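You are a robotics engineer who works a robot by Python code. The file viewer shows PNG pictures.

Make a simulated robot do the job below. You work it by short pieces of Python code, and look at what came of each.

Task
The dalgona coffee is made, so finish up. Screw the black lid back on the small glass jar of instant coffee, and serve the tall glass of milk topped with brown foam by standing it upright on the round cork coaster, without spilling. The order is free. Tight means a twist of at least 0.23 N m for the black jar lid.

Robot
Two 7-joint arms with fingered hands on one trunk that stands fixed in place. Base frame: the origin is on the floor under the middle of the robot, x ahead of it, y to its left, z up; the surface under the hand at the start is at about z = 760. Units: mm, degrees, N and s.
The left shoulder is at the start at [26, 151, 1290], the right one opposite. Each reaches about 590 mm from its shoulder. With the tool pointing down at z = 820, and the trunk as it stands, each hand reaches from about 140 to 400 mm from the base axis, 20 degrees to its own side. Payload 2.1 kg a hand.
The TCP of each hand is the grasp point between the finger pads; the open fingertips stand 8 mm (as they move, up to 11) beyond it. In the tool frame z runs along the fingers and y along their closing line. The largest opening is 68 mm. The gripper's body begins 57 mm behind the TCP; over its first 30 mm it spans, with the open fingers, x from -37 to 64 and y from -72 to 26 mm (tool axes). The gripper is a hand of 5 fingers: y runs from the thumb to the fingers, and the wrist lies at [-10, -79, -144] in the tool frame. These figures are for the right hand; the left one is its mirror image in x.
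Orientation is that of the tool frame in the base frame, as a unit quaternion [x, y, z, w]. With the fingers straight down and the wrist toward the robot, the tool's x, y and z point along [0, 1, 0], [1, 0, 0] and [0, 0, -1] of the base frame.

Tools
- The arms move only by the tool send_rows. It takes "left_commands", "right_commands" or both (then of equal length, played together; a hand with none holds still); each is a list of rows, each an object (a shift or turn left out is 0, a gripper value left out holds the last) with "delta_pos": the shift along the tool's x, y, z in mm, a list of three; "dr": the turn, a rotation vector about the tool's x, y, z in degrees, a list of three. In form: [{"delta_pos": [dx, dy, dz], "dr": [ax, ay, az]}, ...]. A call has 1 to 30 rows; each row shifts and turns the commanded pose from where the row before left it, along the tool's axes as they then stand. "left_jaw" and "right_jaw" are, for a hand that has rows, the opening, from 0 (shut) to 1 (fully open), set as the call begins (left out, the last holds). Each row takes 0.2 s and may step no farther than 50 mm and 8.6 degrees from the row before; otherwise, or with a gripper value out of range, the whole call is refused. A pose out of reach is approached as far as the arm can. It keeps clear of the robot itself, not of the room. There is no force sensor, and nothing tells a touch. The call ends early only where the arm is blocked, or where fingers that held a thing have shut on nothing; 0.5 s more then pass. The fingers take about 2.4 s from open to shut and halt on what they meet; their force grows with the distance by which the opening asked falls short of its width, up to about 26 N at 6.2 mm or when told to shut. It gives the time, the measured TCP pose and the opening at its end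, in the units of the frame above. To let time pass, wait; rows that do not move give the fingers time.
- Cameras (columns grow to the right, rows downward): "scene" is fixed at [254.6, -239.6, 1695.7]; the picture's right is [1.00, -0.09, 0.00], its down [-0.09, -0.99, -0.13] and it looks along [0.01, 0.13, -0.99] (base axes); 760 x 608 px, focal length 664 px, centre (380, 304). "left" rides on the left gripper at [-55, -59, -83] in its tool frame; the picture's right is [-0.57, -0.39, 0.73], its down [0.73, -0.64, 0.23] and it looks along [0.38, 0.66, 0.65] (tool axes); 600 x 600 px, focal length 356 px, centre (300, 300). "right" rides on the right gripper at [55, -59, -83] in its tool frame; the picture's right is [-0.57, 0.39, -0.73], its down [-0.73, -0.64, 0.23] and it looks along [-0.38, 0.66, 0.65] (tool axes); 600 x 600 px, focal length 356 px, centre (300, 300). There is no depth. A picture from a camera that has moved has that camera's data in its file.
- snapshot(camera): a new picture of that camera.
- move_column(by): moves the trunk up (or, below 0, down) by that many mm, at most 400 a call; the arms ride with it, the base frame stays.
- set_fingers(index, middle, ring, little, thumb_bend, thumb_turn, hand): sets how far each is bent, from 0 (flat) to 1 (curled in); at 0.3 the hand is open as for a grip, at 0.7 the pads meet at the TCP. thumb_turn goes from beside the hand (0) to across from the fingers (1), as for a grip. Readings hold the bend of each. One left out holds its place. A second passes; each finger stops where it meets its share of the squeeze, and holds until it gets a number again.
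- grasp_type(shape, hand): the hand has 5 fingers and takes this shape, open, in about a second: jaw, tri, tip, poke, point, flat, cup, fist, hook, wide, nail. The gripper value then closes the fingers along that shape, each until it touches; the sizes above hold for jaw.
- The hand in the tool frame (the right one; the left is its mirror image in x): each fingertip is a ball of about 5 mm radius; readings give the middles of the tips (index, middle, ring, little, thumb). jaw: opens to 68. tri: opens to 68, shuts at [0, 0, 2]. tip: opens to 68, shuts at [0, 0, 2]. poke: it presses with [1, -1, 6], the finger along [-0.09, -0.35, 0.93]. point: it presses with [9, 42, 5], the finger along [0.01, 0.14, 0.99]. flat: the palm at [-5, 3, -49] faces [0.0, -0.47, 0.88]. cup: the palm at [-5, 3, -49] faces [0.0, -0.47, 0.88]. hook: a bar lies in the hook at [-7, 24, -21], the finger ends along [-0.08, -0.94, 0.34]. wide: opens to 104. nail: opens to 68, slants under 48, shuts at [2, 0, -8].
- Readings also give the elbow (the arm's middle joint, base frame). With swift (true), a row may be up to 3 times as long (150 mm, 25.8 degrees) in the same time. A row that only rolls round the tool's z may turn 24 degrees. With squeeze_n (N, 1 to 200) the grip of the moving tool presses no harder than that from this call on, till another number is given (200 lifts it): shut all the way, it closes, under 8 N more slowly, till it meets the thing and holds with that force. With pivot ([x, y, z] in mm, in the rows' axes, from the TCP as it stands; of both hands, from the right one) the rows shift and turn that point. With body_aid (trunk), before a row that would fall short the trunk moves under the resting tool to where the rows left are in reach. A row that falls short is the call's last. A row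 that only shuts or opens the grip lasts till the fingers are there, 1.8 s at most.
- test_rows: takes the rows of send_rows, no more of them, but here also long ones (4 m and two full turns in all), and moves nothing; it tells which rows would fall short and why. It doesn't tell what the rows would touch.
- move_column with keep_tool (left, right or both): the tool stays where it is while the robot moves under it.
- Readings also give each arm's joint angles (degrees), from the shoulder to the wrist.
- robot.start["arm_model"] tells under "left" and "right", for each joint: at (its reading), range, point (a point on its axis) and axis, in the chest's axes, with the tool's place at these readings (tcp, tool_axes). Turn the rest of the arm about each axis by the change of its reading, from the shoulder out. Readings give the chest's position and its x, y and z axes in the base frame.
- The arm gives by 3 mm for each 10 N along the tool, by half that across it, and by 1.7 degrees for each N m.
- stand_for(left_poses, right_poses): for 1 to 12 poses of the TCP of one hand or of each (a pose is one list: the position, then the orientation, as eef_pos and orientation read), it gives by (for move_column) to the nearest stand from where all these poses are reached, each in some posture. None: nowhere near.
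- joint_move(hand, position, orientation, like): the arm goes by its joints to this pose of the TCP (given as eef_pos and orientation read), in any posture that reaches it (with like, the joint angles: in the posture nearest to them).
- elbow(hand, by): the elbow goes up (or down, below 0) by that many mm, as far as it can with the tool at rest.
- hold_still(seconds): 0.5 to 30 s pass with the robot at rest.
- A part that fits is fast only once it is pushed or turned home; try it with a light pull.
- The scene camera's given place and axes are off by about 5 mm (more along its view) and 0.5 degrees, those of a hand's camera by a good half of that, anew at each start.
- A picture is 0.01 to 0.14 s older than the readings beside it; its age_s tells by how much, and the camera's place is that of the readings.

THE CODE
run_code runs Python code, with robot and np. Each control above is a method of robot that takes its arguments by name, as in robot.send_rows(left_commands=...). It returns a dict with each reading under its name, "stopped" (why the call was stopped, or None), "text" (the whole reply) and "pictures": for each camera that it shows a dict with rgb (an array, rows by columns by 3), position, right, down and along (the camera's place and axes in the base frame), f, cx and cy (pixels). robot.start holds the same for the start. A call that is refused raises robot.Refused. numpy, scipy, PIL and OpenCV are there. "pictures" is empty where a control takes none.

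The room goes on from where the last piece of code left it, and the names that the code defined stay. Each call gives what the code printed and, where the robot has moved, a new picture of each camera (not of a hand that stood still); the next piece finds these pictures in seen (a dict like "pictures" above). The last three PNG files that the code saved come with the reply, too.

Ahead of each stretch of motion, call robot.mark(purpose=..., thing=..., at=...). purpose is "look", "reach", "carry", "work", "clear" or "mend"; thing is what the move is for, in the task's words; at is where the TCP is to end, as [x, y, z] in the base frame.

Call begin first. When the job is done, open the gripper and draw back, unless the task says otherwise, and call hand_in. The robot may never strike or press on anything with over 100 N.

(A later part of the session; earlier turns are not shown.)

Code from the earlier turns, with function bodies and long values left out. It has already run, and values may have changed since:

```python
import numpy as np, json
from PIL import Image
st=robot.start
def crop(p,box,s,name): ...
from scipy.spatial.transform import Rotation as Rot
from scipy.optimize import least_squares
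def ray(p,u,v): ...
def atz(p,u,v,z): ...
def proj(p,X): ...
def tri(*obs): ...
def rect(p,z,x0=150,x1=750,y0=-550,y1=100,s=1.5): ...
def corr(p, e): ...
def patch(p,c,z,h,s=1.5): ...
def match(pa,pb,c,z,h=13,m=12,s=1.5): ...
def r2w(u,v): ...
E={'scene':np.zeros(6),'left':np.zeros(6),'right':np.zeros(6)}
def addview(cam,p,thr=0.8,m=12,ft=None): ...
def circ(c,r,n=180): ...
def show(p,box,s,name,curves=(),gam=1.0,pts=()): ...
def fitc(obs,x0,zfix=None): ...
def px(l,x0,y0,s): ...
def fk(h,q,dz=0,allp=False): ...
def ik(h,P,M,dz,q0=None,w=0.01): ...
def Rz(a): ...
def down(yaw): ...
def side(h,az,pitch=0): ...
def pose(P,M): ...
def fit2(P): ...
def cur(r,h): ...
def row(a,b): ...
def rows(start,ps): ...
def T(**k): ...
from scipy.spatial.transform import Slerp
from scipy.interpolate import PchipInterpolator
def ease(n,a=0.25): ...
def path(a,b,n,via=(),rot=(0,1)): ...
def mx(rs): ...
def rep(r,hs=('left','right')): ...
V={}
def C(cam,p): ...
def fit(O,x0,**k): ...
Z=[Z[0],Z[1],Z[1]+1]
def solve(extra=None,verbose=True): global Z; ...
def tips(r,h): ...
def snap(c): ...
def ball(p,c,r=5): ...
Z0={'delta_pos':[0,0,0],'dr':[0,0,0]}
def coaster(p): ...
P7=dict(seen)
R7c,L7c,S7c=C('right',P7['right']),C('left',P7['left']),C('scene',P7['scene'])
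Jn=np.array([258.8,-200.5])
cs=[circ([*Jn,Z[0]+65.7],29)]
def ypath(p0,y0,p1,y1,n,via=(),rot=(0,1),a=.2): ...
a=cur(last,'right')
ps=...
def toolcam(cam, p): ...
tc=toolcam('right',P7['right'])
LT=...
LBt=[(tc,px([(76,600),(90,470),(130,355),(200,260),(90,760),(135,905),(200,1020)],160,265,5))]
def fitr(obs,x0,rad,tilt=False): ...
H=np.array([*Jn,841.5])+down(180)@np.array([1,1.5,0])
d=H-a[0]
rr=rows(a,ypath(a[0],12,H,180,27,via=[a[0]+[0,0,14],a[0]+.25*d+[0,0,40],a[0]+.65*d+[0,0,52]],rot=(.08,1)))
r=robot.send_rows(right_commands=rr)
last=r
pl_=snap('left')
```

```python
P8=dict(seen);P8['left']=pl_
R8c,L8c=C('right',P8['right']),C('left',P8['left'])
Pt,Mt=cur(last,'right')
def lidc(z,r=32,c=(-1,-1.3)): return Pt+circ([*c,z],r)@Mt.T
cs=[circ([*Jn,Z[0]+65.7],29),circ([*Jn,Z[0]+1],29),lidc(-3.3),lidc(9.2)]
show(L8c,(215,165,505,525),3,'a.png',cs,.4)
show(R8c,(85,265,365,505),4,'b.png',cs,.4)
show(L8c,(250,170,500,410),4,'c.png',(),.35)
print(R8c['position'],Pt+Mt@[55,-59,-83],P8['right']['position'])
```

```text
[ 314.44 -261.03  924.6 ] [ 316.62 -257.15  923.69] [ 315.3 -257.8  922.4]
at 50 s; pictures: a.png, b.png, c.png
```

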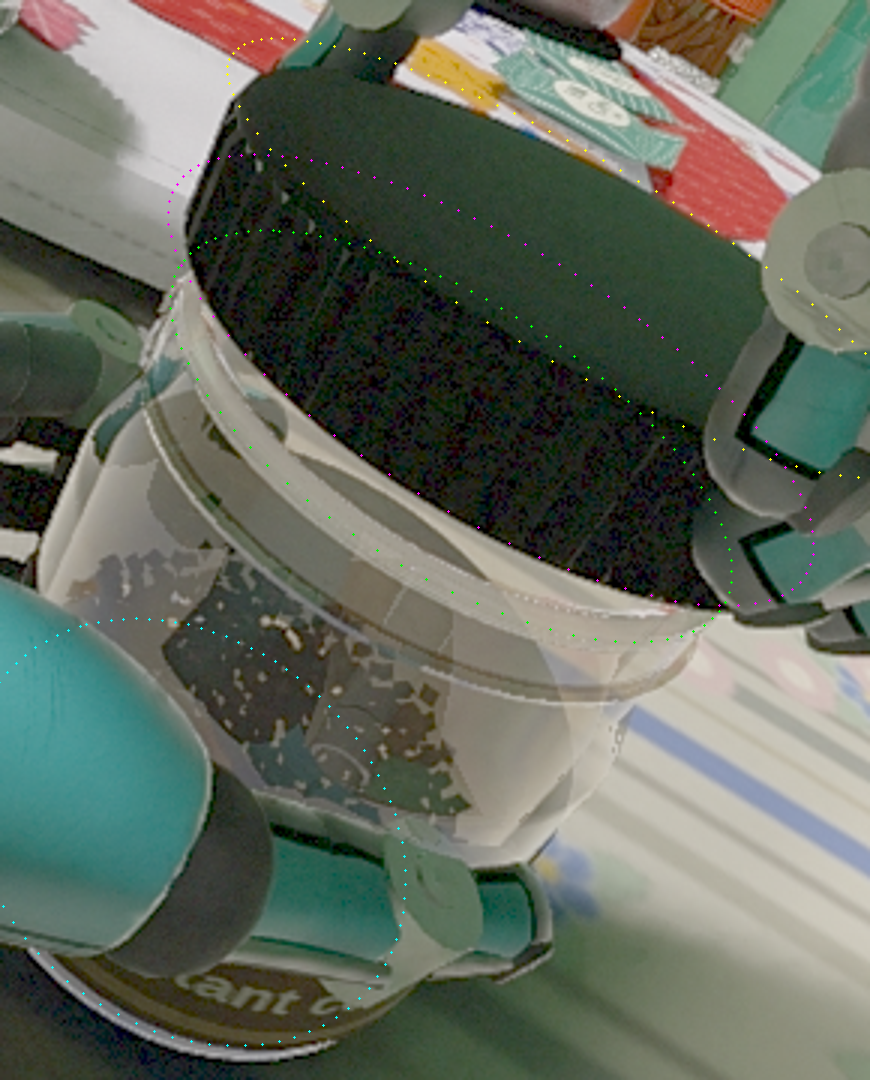

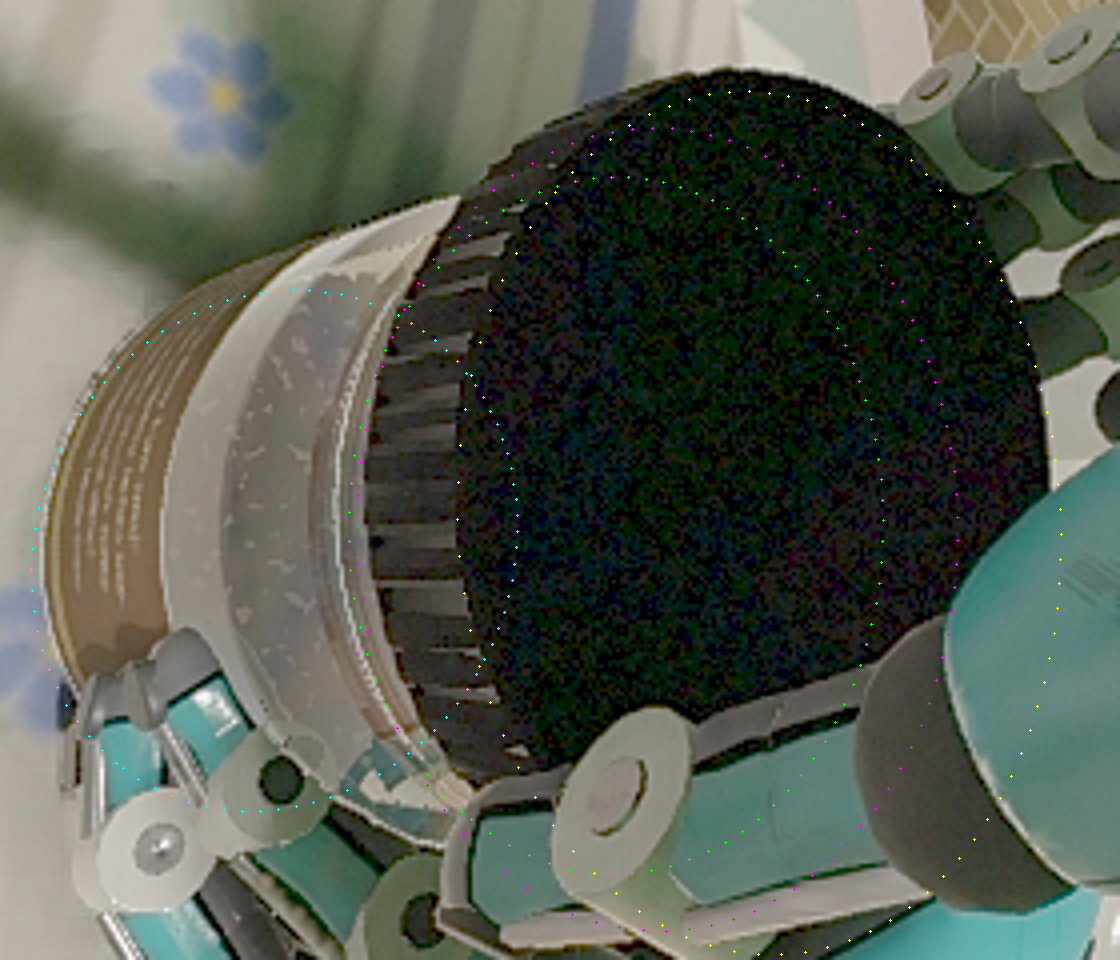

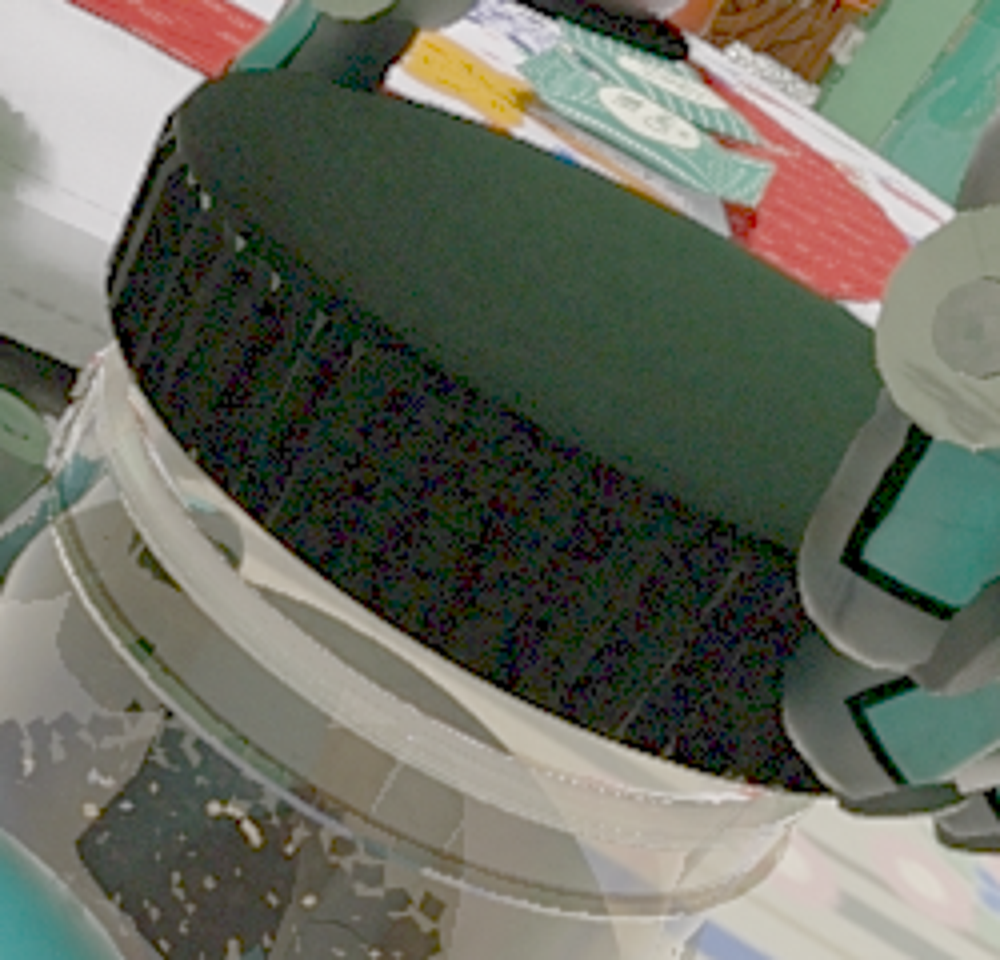

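```python
def cres(p,c,pts):
    cv=proj(p,c);o=[]
    for uv in pts:
        k=min(np.linalg.norm(cv-uv,axis=1).argmin(),len(cv)-2);t=cv[k+1]-cv[k];t/=np.linalg.norm(t);w=uv-cv[k];o.append(t[0]*w[1]-t[1]*w[0])
    return o
def body(x,z,r,n=900): return Rot.from_rotvec(np.radians([x[3],x[4],0])).apply(circ([0,0,z],r,n))+x[:3]
D={'Lt':px([(175,115),(225,73),(290,70),(390,95),(520,140),(660,205),(790,275),(865,330),(240,240),(330,315),(450,385),(600,465),(780,555)],250,170,4),
'Lb':px([(108,300),(125,360),(180,440),(270,530),(400,625),(540,703),(680,762),(800,792)],250,170,4),
'Lr':px([(98,410),(115,500),(190,605),(300,700),(420,775),(560,830),(680,848),(770,830),(808,808)],250,170,4),
'Lj':px([(30,955),(110,1020),(200,1055),(270,1058),(330,1045)],215,165,3),
'Rt':px([(458,500),(470,360),(525,215),(620,115),(735,67),(870,108),(1005,280),(1040,390),(1052,480),(470,630),(505,740)],85,265,4),
'Rb':px([(363,500),(375,385),(410,295),(455,215),(372,600),(405,690),(455,760)],85,265,4),
'Rj':px([(42,540),(58,450),(100,372),(160,305),(52,630)],85,265,4)}
def joint(D,PP,l0,j0):
    def res(x):
        l,j,h,rl,rb,vl,vr=x[:5],x[5:10],x[10],x[11],x[12],x[13:19],x[19:25]
        cam={'L':corr(PP['left'],E['left']+vl),'R':corr(PP['right'],E['right']+vr)}
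        cv={'t':body(l,0,rl-.3),'b':body(l,-h,rl),'r':body(j,65.5,28.9),'j':body(j,1.5,rb)}
        o=[]
        for k,pts in D.items(): o+=cres(cam[k[0]],cv[k[1]],pts)
        sg=np.array([1.2,1.2,1.2,.15,.15,.15])
        return np.r_[np.array(o)/.8,(j-j0)/[2,2,.5,1,1],(h-12)/1,(rl-32.2)/.4,(rb-29.7)/.7,vl/sg,vr/sg]
    s=least_squares(res,np.r_[l0,j0,12,32.2,29.7,np.zeros(12)])
    sd=np.sqrt(np.diag(np.linalg.inv(s.jac.T@s.jac)));x=s.x
    rim=body(x[5:10],65.5,0,2)[0];lb=body(x[:5],-x[10],0,2)[0]
    print('lid',x[:5],'jar',x[5:10],x[10:13],'\nv',x[13:],'\nsd',sd[:13],'rms',s.fun.std(),'\nrim',rim,'lid bottom',lb,'diff',lb-rim)
    return x
x8=joint(D,P8,[258,-200,844,0,0],np.array([258,-200.3,Z[0],0,0]))
```

```text
lid [ 257.31 -201.29  844.17   -0.65    2.6 ] jar [ 256.74 -201.13  758.14   -0.68    0.86] [11.79 32.51 30.16] 
v [ 0.12 -0.17 -1.83 -0.13  0.02 -0.11  1.21 -0.5  -3.19 -0.12 -0.12 -0.08] 
sd [0.83 0.82 0.01 0.2  0.24 0.84 0.83 0.38 0.33 0.29 0.14 0.18 0.34] rms 1.2079696344036615 
rim [ 257.73 -200.35  823.63] lid bottom [ 256.78 -201.42  832.39] diff [-0.95 -1.07  8.77]
at 50 s; pictures: none, as the robot has not moved
```

```python
def samp(p,x,z,r,pts):
    Rm=Rot.from_rotvec(np.radians([x[3],x[4],0])).as_matrix();c=x[:3]+Rm[:,2]*z
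    A=np.stack([p['right'],p['down'],p['along']]);K=np.array([[p['f'],0,p['cx']],[0,p['f'],p['cy']],[0,0,1]])
    Hi=np.linalg.inv(K@A@np.stack([Rm[:,0],Rm[:,1],c-p['position']],1));Q=Hi.T@np.diag([1,1,-r*r])@Hi
    U=np.c_[np.array(pts),np.ones(len(pts))];g=U@Q
    return list((g*U).sum(1)/(2*np.linalg.norm(g[:,:2],axis=1)))
def joint(D,PP,l0,j0):
    def res(x):
        l,j,h,rl,rb,vl,vr,rt=x[:5],x[5:10],x[10],x[11],x[12],x[13:19],x[19:25],x[25]
        cam={'L':corr(PP['left'],E['left']+vl),'R':corr(PP['right'],E['right']+vr)}
        cv={'t':(l,0,rt),'b':(l,-h,rl),'r':(j,65.0,28.9),'j':(j,1.5,rb)}
        o=[]
        for k,pts in D.items(): o+=samp(cam[k[0]],*cv[k[1]],pts)
        sg=np.array([1.2,1.2,1.2,.15,.15,.15])
        return np.r_[np.array(o)/1.,(j-j0)/[2,2,.5,1,1],(h-12)/1,(rl-32.2)/.4,(rt-31.9)/.4,(rb-29.7)/.7,vl/sg,vr/sg]
    s=least_squares(res,np.r_[l0,j0,12,32.2,29.7,np.zeros(12),32],loss='soft_l1')
    sd=np.sqrt(np.diag(np.linalg.inv(s.jac.T@s.jac)));x=s.x
    rim=body(x[5:10],65.5,0,2)[0];lb=body(x[:5],-x[10],0,2)[0]
    print('lid',x[:5],'jar',x[5:10],x[10:13],'\nv',x[13:],'\nsd',sd[:13],'rms',s.fun.std(),'\nrim',rim,'lid bottom',lb,'diff',lb-rim);print(s.fun)
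    return x
x8=joint(D,P8,[258,-200,844,0,0],np.array([258,-200.3,Z[0],0,0]))
tc=toolcam('right',P8['right'])
for nm,t,b in(('before',LT[0][1],LBt[0][1]),('now',D['Rt'],D['Rb'])):
    s=least_squares(lambda x:np.r_[samp(tc,x,0,x8[25],t),samp(tc,x,x8[10],x8[11],b)],[-1,-1,-3,0,0.]);print(nm,s.x,s.fun.std())
```

```text
lid [ 258.   -201.72  843.98   -0.57    2.24] jar [ 257.26 -201.15  758.55   -0.62    0.82] [12.32 31.9  30.14] 
v [ 0.01 -0.2  -1.26 -0.02  0.02 -0.05  0.31 -0.07 -2.69 -0.06 -0.02 -0.05
 32.1 ] 
sd [1.03 0.99 0.79 0.3  0.36 1.06 1.02 0.59 0.58 0.46 0.31 0.33 0.54] rms 0.9386348592852191 
rim [ 258.2  -200.44  824.04] lid bottom [ 257.52 -201.84  831.66] diff [-0.68 -1.41  7.63]
[-0.03 -0.32  0.73 -0.01  0.22  0.07  0.52 -1.02  2.87  2.38 -0.4  -1.99
 -0.39  0.01 -0.34 -0.61 -0.3  -0.2   0.01  0.83  1.47 -3.12 -0.56  0.36
  0.48  0.81  0.34 -0.52 -1.55 -0.22  1.17  0.11 -0.25 -0.62  0.33 -0.79
 -0.53 -0.05 -0.6   1.15 -0.1  -0.82 -0.33  0.29  0.84  2.54  0.32  0.34
 -0.82 -0.08  0.79 -0.15 -2.17 -0.64 -0.06  0.14  1.77 -0.35 -0.37 -0.42
 -0.63 -0.62  0.82  0.32 -0.76  0.51  0.63  0.01 -0.17 -1.05 -0.1   0.15
 -0.32  0.26 -0.06 -2.24 -0.43 -0.13 -0.36]
before [-0.93 -1.4  -3.72  0.48  0.26] 0.7164153515961208
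now [-1.51  0.64 -1.64 -3.74  1.83] 0.8650814502437346
at 50 s; pictures: none, as the robot has not moved
```

```python
a=(np.array([257.2,-201.8,840.8]),cur(last,'right')[1])
lidpos=np.array([257.6,-201.7,831.7]);off=a[1].T@(lidpos-a[0]);print(off)
Tl=Rot.from_rotvec(np.radians([.4,-2.0,0])).as_matrix();M180=Tl@a[1]
AX=np.array([258.2,-200.5])
def lidpose(zb,turn):
    M=Rz(-turn)@M180;return np.array([*AX,zb])-M@off,M
ps=[(lidpose(829.5,0)[0]*.6+a[0]*.4,Slerp([0,1],Rot.from_matrix([a[1],M180]))(.6).as_matrix())]+[lidpose(z,0) for z in(828,825.5,823,821,819.3,818.2)]
r=robot.send_rows(right_commands=rows(a,ps));rep(r);last=r;cmdR=ps[-1];print(cmdR[0])
pl_=snap('left');Lx=corr(dict(P8['left'],rgb=pl_['rgb']),E['left']+x8[13:19])
show(Lx,(215,185,505,525),3,'a.png',[circ([*AX,818.2],31.9),circ([*AX,830.5],32),body(x8[5:10],1.5,30.1,180)],.4)
```

```text
[-0.05 -0.4   9.1 ]
t 51.7 stopped None
left [258.8, -200.1, 792.4] [0.615, 0.473, -0.5, 0.384] w 55.7 q [30.4, 2.1, -76.8, 71.7, 54.4, 4.1, 53.9] elb [142.1, 135.4, 881.2] 
   bend [0.4, 0.39, 0.39, 0.43, 0.36, 0.98] [[-3.8, 30.0, 3.3], [7.0, 31.0, 2.2], [17.6, 31.2, 0.3], [27.9, 29.6, -8.7], [-0.1, -33.4, 2.1]]
right [259.5, -201.5, 828.6] [-0.706, 0.707, -0.011, 0.015] w 59.2 q [70.1, 55.2, -81.9, 101.0, 98.5, -104.1, -132.8] elb [175.4, -315.7, 1017.6] 
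   bend [0.36, 0.37, 0.41, 0.45, 0.34, 0.98] [[5.4, 33.1, 3.8], [-8.1, 32.6, 1.8], [-19.3, 28.9, 0.8], [-28.4, 28.2, -7.5], [1.3, -35.1, 2.5]]
chest [26.4, -2.4, 1080.1]
[ 257.48 -200.66  827.28]
at 52 s; pictures: scene, right, a.png
```

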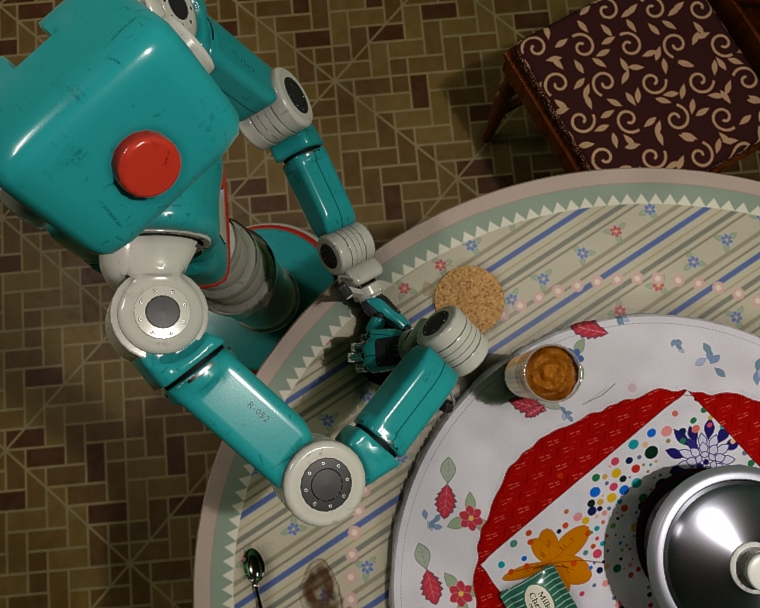

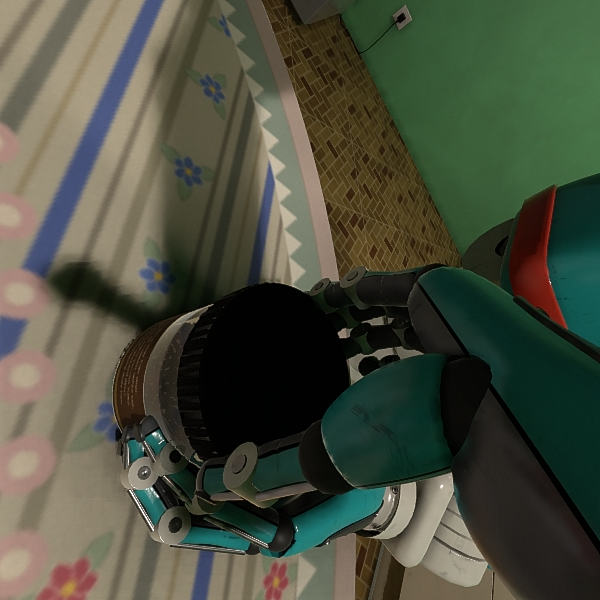

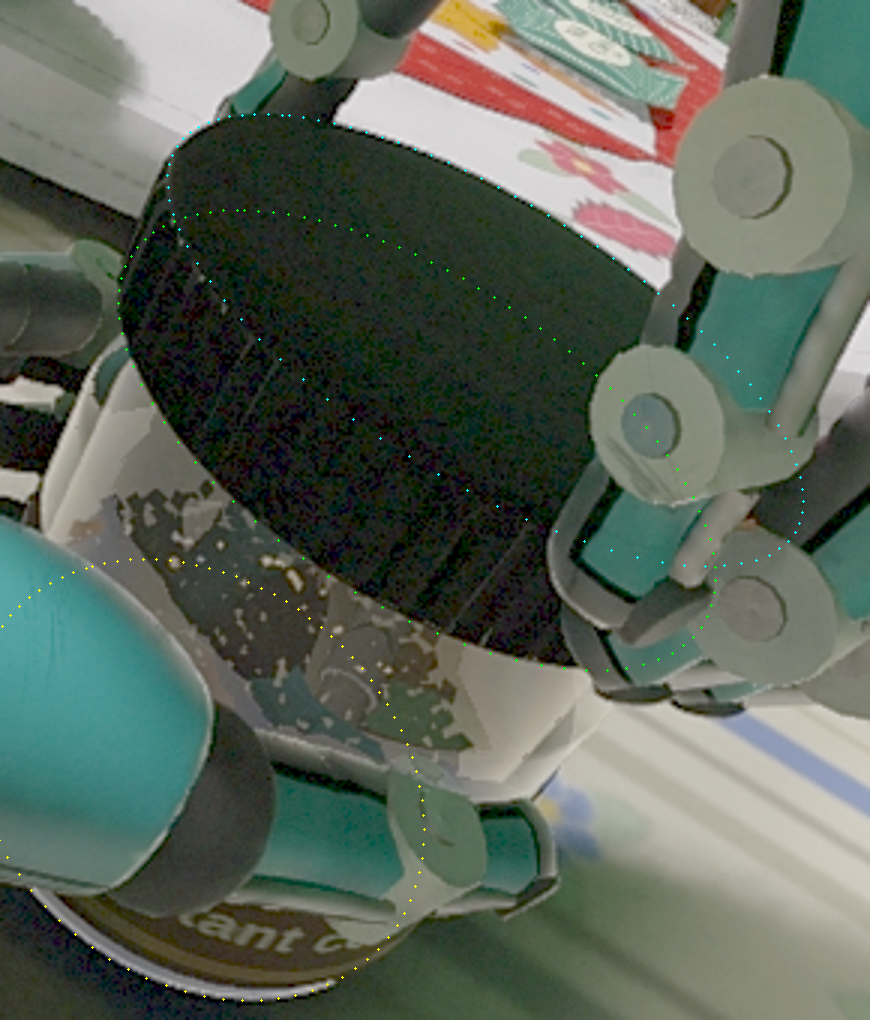

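```python
P9=dict(seen);P9['left']=pl_
robot.mark(purpose='work',thing='black lid',at=[258,-200.5,822])
ps=[lidpose(817.0,0),lidpose(816.0,2)]+[lidpose(816.0-1.0*s,2+78*s) for s in ease(11,.15)]
rr=rows(cmdR,ps);print(mx(rr))
r=robot.send_rows(right_commands=rr);rep(r);last=r;cmdR=ps[-1];print(cmdR[0],Rot.from_matrix(cmdR[1]).as_quat())
def lookL(zb,name='a.png'):
    global pl_
    pl_=snap('left');Lx=corr(dict(P8['left'],rgb=pl_['rgb']),E['left']+x8[13:19])
    show(Lx,(215,185,505,525),3,name,[circ([*AX,zb],31.9),circ([*AX,zb+12.3],32),body(x8[5:10],1.5,30.1,180)],.4)
lookL(815)
```

```text
(np.float64(1.2000000000000455), np.float64(7.954264524103844))
t 54.9 stopped None
left [258.8, -200.1, 792.6] [0.615, 0.473, -0.501, 0.383] w 55.7 q [31.0, 2.2, -77.4, 71.5, 54.7, 4.5, 54.4] elb [141.4, 134.0, 882.8] 
   bend [0.4, 0.39, 0.39, 0.42, 0.36, 0.99] [[-3.8, 30.0, 3.3], [7.0, 31.0, 2.2], [17.6, 31.2, 0.3], [28.1, 29.1, -9.1], [-0.1, -33.4, 2.1]]
right [258.8, -199.0, 827.1] [-0.089, 0.996, -0.016, 0.006] w 59.1 q [59.2, 76.4, -75.5, 109.8, 110.7, -61.9, -80.1] elb [108.2, -357.5, 1038.7] 
   bend [0.36, 0.37, 0.42, 0.45, 0.34, 0.97] [[5.3, 34.1, 2.9], [-6.0, 33.2, 1.9], [-19.3, 28.9, 0.8], [-28.4, 28.2, -7.5], [2.1, -35.0, 2.3]]
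chest [25.1, -2.7, 1080.4]
[ 257.91 -199.82  824.08] [-0.09  1.   -0.02  0.01]
at 55 s; pictures: scene, right, a.png
```

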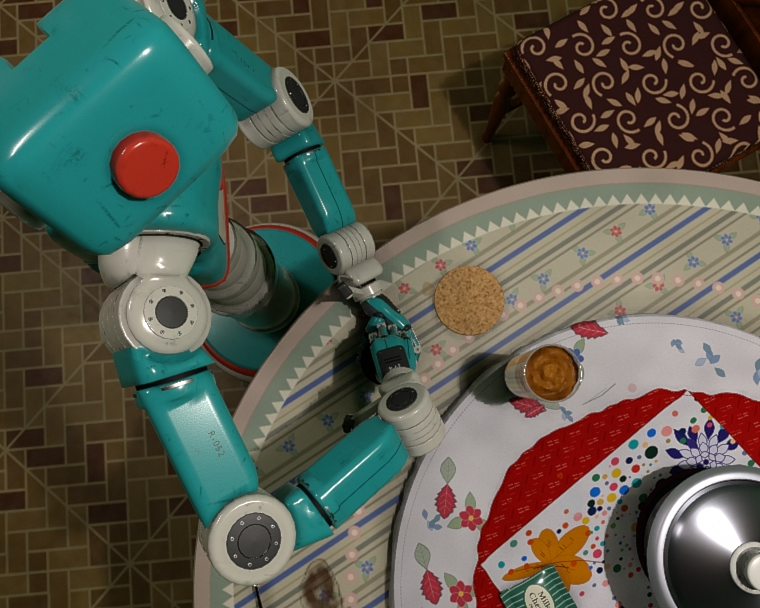

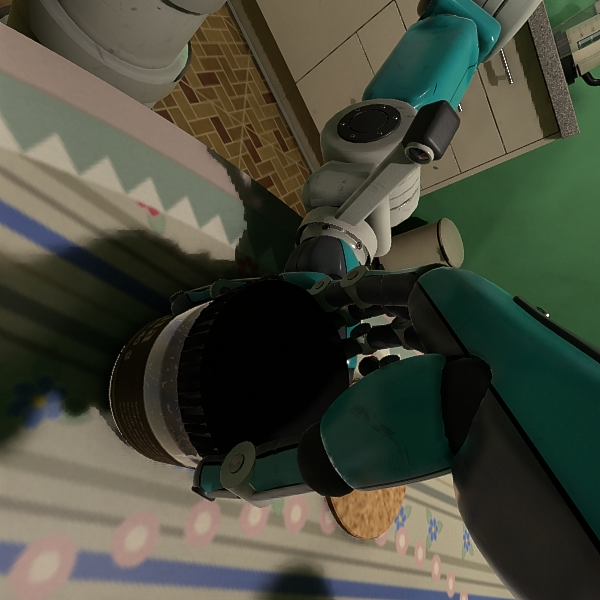

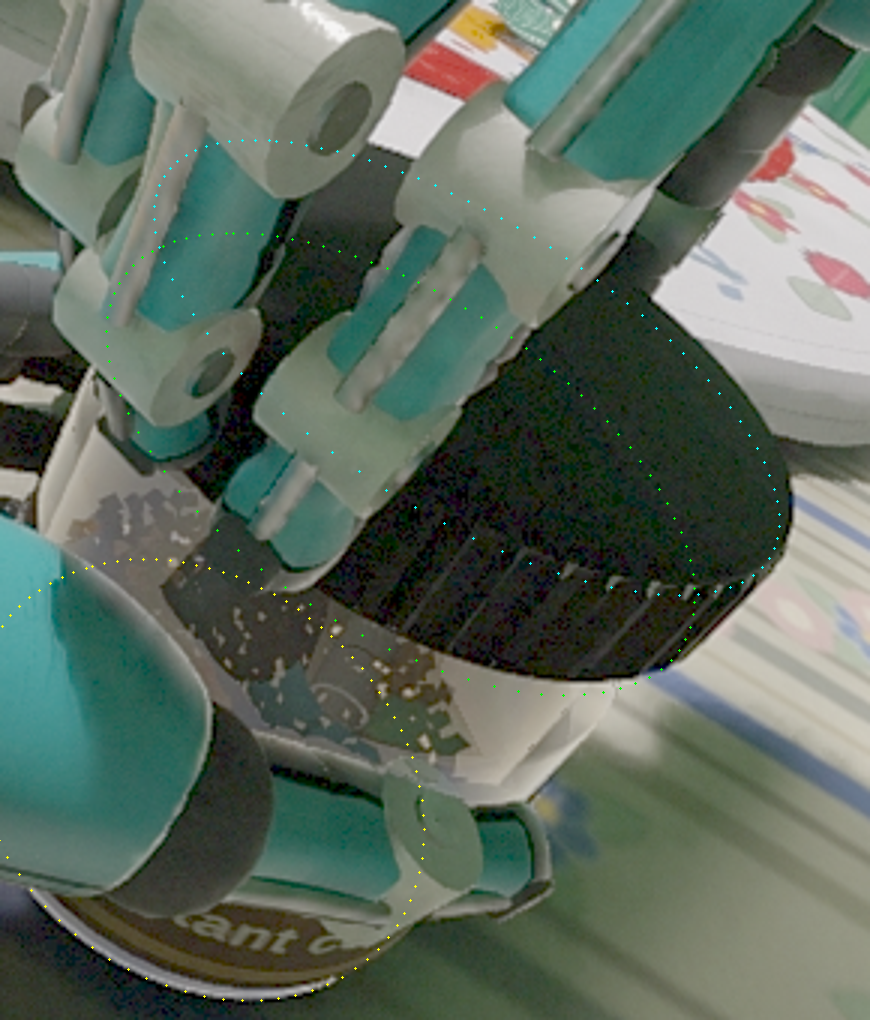

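```python
P10=dict(seen);P10['left']=pl_
CH0=np.array(last['chest position']);CA=np.array(last['chest axes']).T
q=np.array(last['right_joint angles']);print(fk('right',q)[0])
for t in range(90,290,10):
    P,M=lidpose(816,t);q,e=ik('right',P,M,0,q);print(t,q.round(1),round(e,2))
ps=[lidpose(815-(t-80)/90,t) for t in range(88,300,8)]
print(T(right_commands=rows(cmdR,ps)))
```

```text
[ 256.32 -198.3   827.51]
90 [ 53.6  79.  -71.4 112.3 108.4 -55.1 -71.5] 0.0
100 [ 49.6  81.8 -69.1 115.9 104.8 -48.2 -61.1] 0.0
110 [ 48.1  84.4 -69.6 119.6  98.8 -41.2 -48.3] 0.0
120 [ 47.   86.6 -70.5 123.5  89.1 -35.4 -31.9] 0.0
130 [ 45.8  88.1 -71.2 127.2  74.8 -32.  -11. ] 0.0
140 [ 44.6  88.9 -71.7 130.9  58.  -32.   12.4] 0.01
150 [ 43.5  88.9 -72.  134.2  42.8 -35.8  34.3] 0.0
160 [ 42.4  88.  -72.  137.2  31.9 -42.6  51.9] 0.0
170 [ 41.5  86.1 -71.7 139.7  25.2 -51.3  65.5] 0.0
180 [ 39.3  83.2 -69.6 141.5  21.6 -61.2  76.1] 0.0
190 [ 25.4  77.9 -54.  142.   20.8 -72.2  81.4] 1.89
200 [ 11.7  68.2 -37.  142.   19.  -85.3  81.7] 2.83
210 [  8.9  59.5 -32.  142.   15.  -97.   83.6] 1.34
220 [  13.1   55.8  -35.6  141.2   13.4 -105.9   91.1] 0.0
230 [  21.2   55.   -43.5  139.2   15.9 -113.   102.8] 0.01
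240 [  49.4   59.9  -73.9  136.6   30.7 -113.   128.3] 0.02
250 [  64.2   57.9  -88.7  133.5   41.2 -113.   144.1] 0.01
260 [  71.2   55.4  -94.8  130.1   49.9 -113.   155.8] 0.0
270 [  74.5   53.4  -96.9  126.4   57.4 -113.   165.3] 0.0
280 [  73.6   53.   -93.9  122.1   62.9 -113.   170. ] 5.1
right hand would fall short: row 26, 27 (row 26: joint 6, 7 at its end (1 is at the shoulder); short by 1.0 mm and 7.0 degrees; another posture of the arm reaches the last pose; with body_aid the robot looks for a place from which the rows are in reach)
at 55 s; pictures: scene
```

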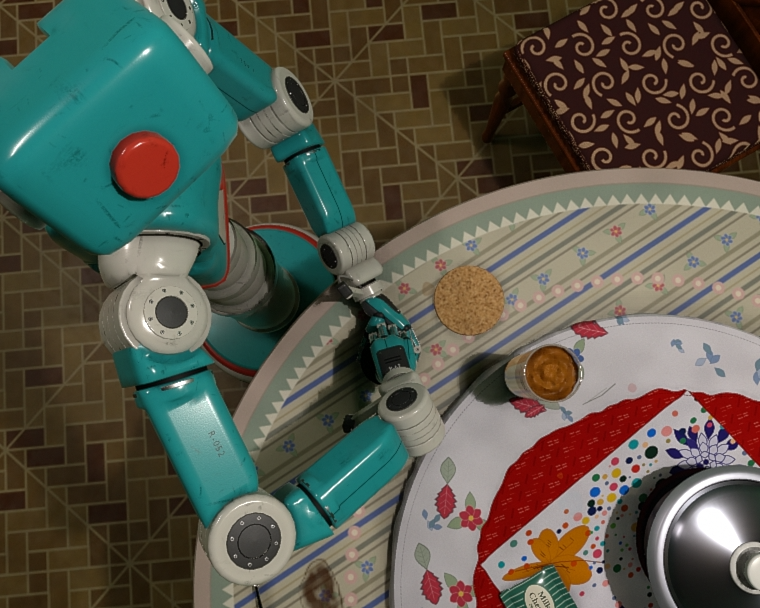

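```python
ps=[lidpose(815.0-1.0*s,80+100*s) for s in ease(14,.15)]
rr=rows(cmdR,ps);print(mx(rr))
r=robot.send_rows(right_commands=rr);rep(r);last=r;cmdR=ps[-1];print(cmdR[0],Rot.from_matrix(cmdR[1]).as_quat().round(3).tolist())
lookL(815.5)
```

```text
(np.float64(0.13219871572236236), np.float64(8.12693498452014))
t 58.2 stopped None
left [258.5, -200.3, 792.7] [0.616, 0.473, -0.5, 0.383] w 55.7 q [30.9, 2.1, -77.4, 71.5, 54.6, 4.5, 54.3] elb [141.4, 134.0, 882.8] 
   bend [0.4, 0.38, 0.38, 0.42, 0.36, 0.99] [[-3.6, 30.4, 3.6], [7.0, 31.0, 2.2], [18.2, 31.6, 0.9], [28.1, 29.1, -9.1], [-0.1, -33.4, 2.1]]
right [260.4, -200.8, 825.0] [0.707, 0.707, -0.018, -0.006] w 58.3 q [46.3, 83.4, -77.0, 142.4, 21.0, -61.9, 77.3] elb [75.1, -364.1, 1043.8] 
   bend [0.37, 0.38, 0.42, 0.45, 0.34, 0.97] [[5.1, 32.3, 3.3], [-6.7, 31.9, 2.4], [-17.9, 29.8, 0.8], [-28.4, 28.2, -7.5], [1.3, -35.6, 2.3]]
chest [24.9, -2.5, 1080.4]
[ 258.92 -200.34  823.08] [0.707, 0.707, -0.017, -0.008]
at 58 s; pictures: scene, right, a.png
```

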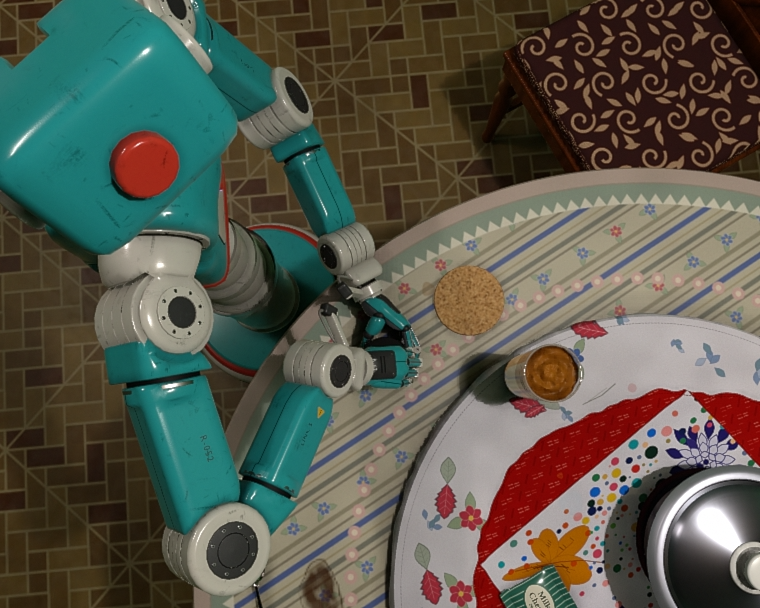

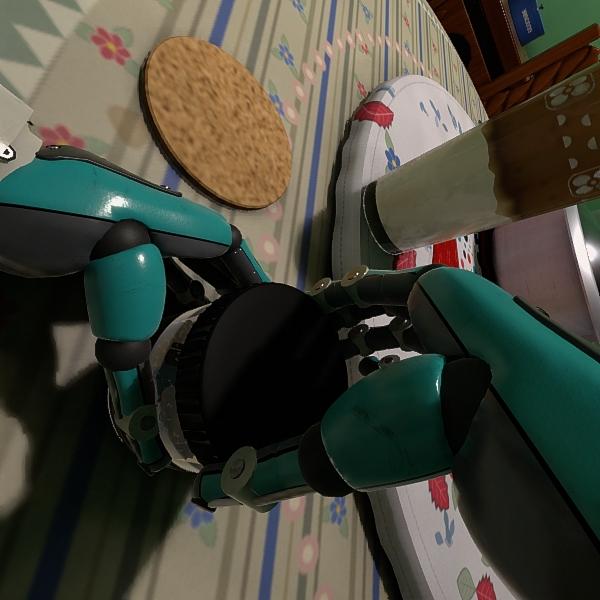

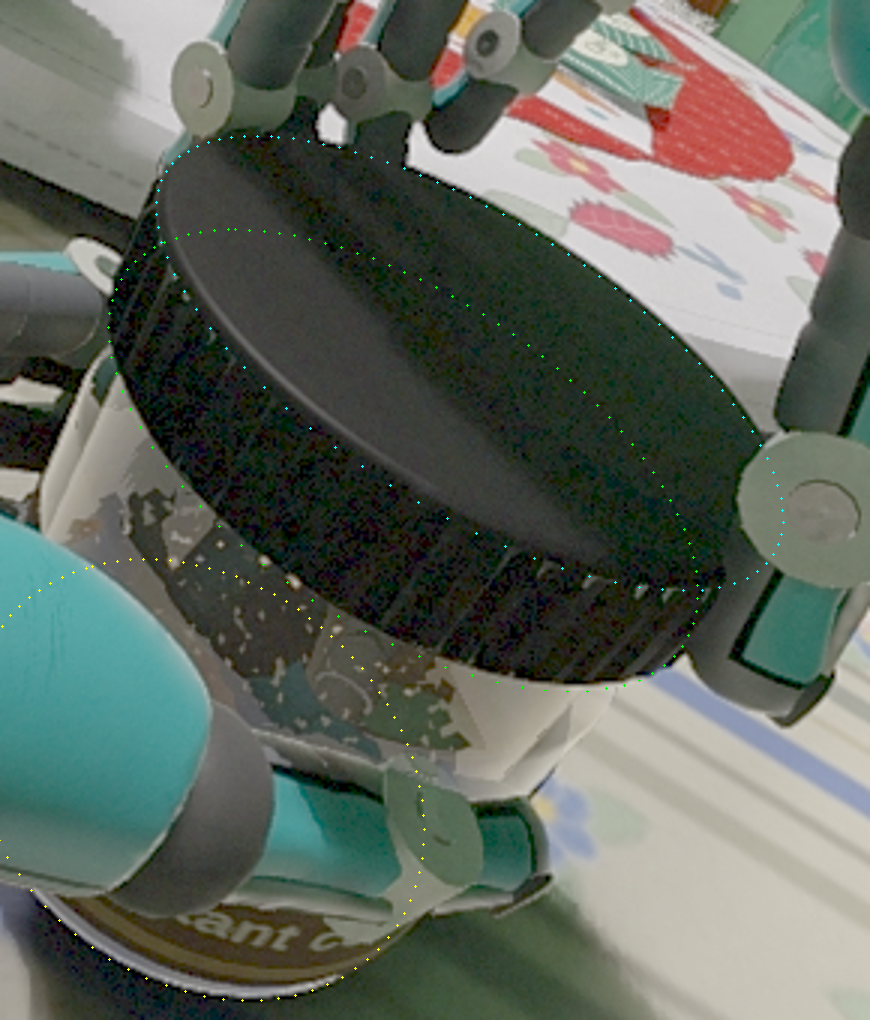

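```python
P11=dict(seen);P11['left']=pl_
off2=np.array([-0.6,-1.0,9.1])
def lp2(zb,yaw):
    M=down(yaw);return np.array([*AX,zb])-M@off2,M
ps=[cmdR,lp2(817.5,3),lp2(819,10)]+[lp2(819,10+165*s) for s in ease(13,.15)]+[lp2(817,179),lp2(815.6,180)]
rr=rows(cmdR,ps)
rr[0]=Z0
for q in rr[3:16]: q['dr'][0]=q['dr'][1]=0.
print(mx(rr),T(right_commands=rr))
try:
    r=robot.send_rows(right_commands=rr,right_jaw=0.73)
except robot.Refused as e:
    print('refused',e)
    ps=[cmdR]+[lp2(815.6+3.4*min(1,(s+.03)*10,(1-s)*10),180*s) for s in ease(25,.12)]
    rr=rows(cmdR,ps);rr[0]=Z0;print(mx(rr));r=robot.send_rows(right_commands=rr,right_jaw=0.73)
rep(r);last=r;cmdR=ps[-1];print(cmdR[0]);lookL(815.5)
```

```text
(np.float64(3.562866644548113), np.float64(14.408866995073906)) every row is in reach
t 62.9 stopped None
left [258.8, -199.8, 792.4] [0.615, 0.473, -0.5, 0.384] w 56.9 q [30.8, 2.1, -77.4, 71.4, 54.7, 4.7, 54.1] elb [141.1, 132.2, 881.7] 
   bend [0.4, 0.39, 0.38, 0.43, 0.36, 0.99] [[-4.5, 30.0, 2.7], [7.3, 31.3, 4.6], [18.6, 31.6, 0.9], [28.5, 29.1, -8.7], [-0.1, -33.4, 2.1]]
right [258.3, -202.0, 825.2] [-0.707, 0.707, -0.002, -0.002] w 78.1 q [69.2, 53.7, -81.7, 98.2, 98.6, -105.6, -133.6] elb [175.8, -312.1, 1015.5] 
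   bend [0.28, 0.27, 0.26, 0.24, 0.11, 0.98] [[4.0, 43.2, -1.0], [-6.9, 42.9, 0.1], [-19.1, 43.5, -0.9], [-27.7, 40.0, -14.5], [0.1, -42.2, -2.0]]
chest [25.8, -0.7, 1080.7]
[ 257.2 -201.1  824.7]
at 63 s; pictures: scene, right, a.png
```

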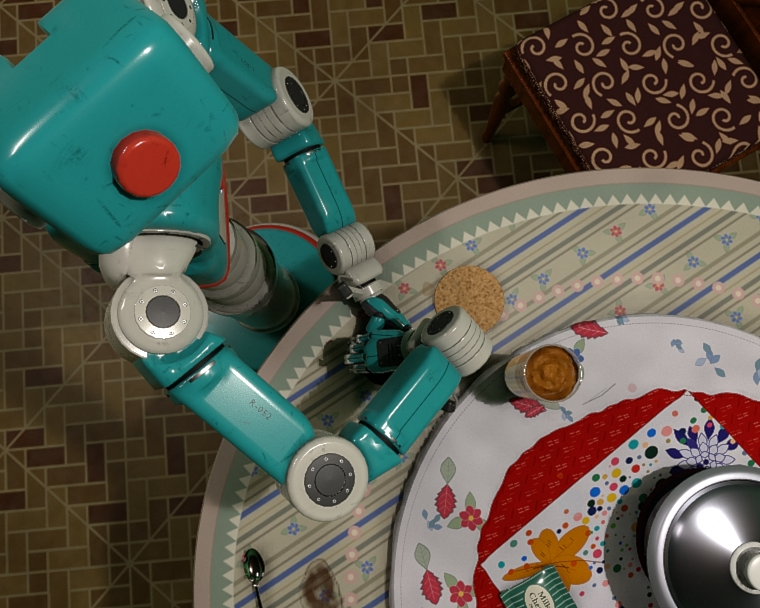

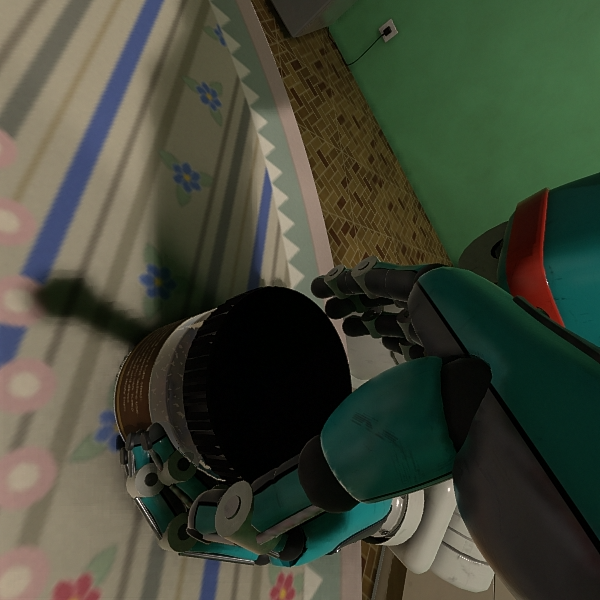

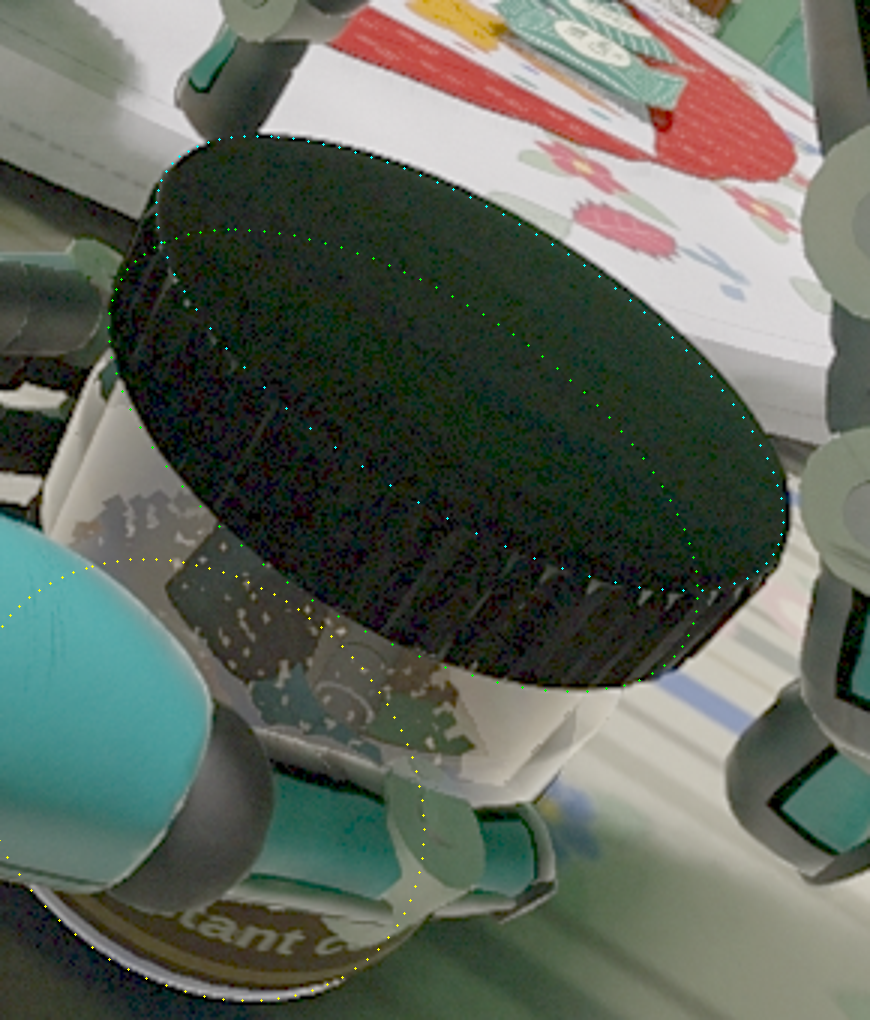

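```python
r=robot.send_rows(right_commands=[Z0],right_jaw=0.52,squeeze_n=16);rep(r,['right'])
REF={'right':snap('right'),'left':snap('left')}
def twist(y0,y1,z0,z1,n):
    global cmdR,last
    ps=[lp2(z0+(z1-z0)*s,y0+(y1-y0)*s) for s in ease(n,.2)]
    rr=rows(cmdR,ps)
    for q in rr:q['dr'][0]=q['dr'][1]=0.
    r=robot.send_rows(right_commands=rr);rep(r);last=r;cmdR=ps[-1]
    M=cur(r,'right')[1];print('cmd',cmdR[0],y1,'yaw read',np.degrees(np.arctan2(M[1,1],M[0,1])))
    M=cur(r,'left')[1];print('left az',np.degrees(np.arctan2(M[1,2],M[0,2])))
def cmpR(pa,pb,name='b.png'):
    f=lambda p:(255*(p['rgb'][265:520,165:400]/255.)**.4).astype(np.uint8)
    Image.fromarray(np.hstack([f(pa),f(pb)])).resize((235*6,255*3),Image.BICUBIC).save(name)
twist(180,90,815.2,814.2,10);lookL(814.6);pr_=snap('right');cmpR(REF['right'],pr_);H90={'right':pr_,'left':pl_}
```

```text
t 63.9 stopped None
right [258.2, -203.4, 826.4] [-0.706, 0.708, -0.002, -0.001] w 62.5 q [69.3, 53.7, -81.6, 98.2, 98.7, -105.8, -133.6] elb [175.8, -312.1, 1015.5] 
   bend [0.34, 0.35, 0.38, 0.4, 0.33, 0.98] [[4.3, 35.0, 3.3], [-7.4, 35.0, 3.4], [-18.3, 32.8, 0.7], [-27.4, 31.6, -10.1], [-0.4, -33.5, 2.7]]
chest [25.8, -0.6, 1080.8]
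t 66.3 stopped None
left [259.4, -200.2, 793.9] [0.617, 0.471, -0.503, 0.38] w 57.8 q [32.1, 2.5, -79.0, 71.1, 55.3, 5.4, 55.4] elb [142.5, 135.4, 882.7] 
   bend [0.39, 0.38, 0.38, 0.43, 0.36, 0.98] [[-3.8, 30.0, 2.1], [7.3, 31.3, 4.6], [17.5, 31.9, 0.8], [28.3, 29.4, -8.3], [-0.5, -31.8, 1.7]]
right [257.2, -199.2, 825.7] [-0.006, 1.0, -0.002, -0.002] w 60.8 q [56.3, 79.3, -75.0, 111.3, 111.9, -55.3, -74.8] elb [98.3, -362.3, 1044.8] 
   bend [0.35, 0.34, 0.38, 0.41, 0.34, 1.0] [[5.6, 34.1, 3.6], [-5.9, 34.7, 3.0], [-19.2, 31.3, -0.3], [-28.4, 31.0, -9.0], [-1.6, -32.7, 2.1]]
chest [24.6, -1.8, 1080.1]
cmd [ 257.6 -199.5  823.3] 90 yaw read 90.68799942043447
left az -105.57307981341354
at 66 s; pictures: scene, right, a.png, b.png
```

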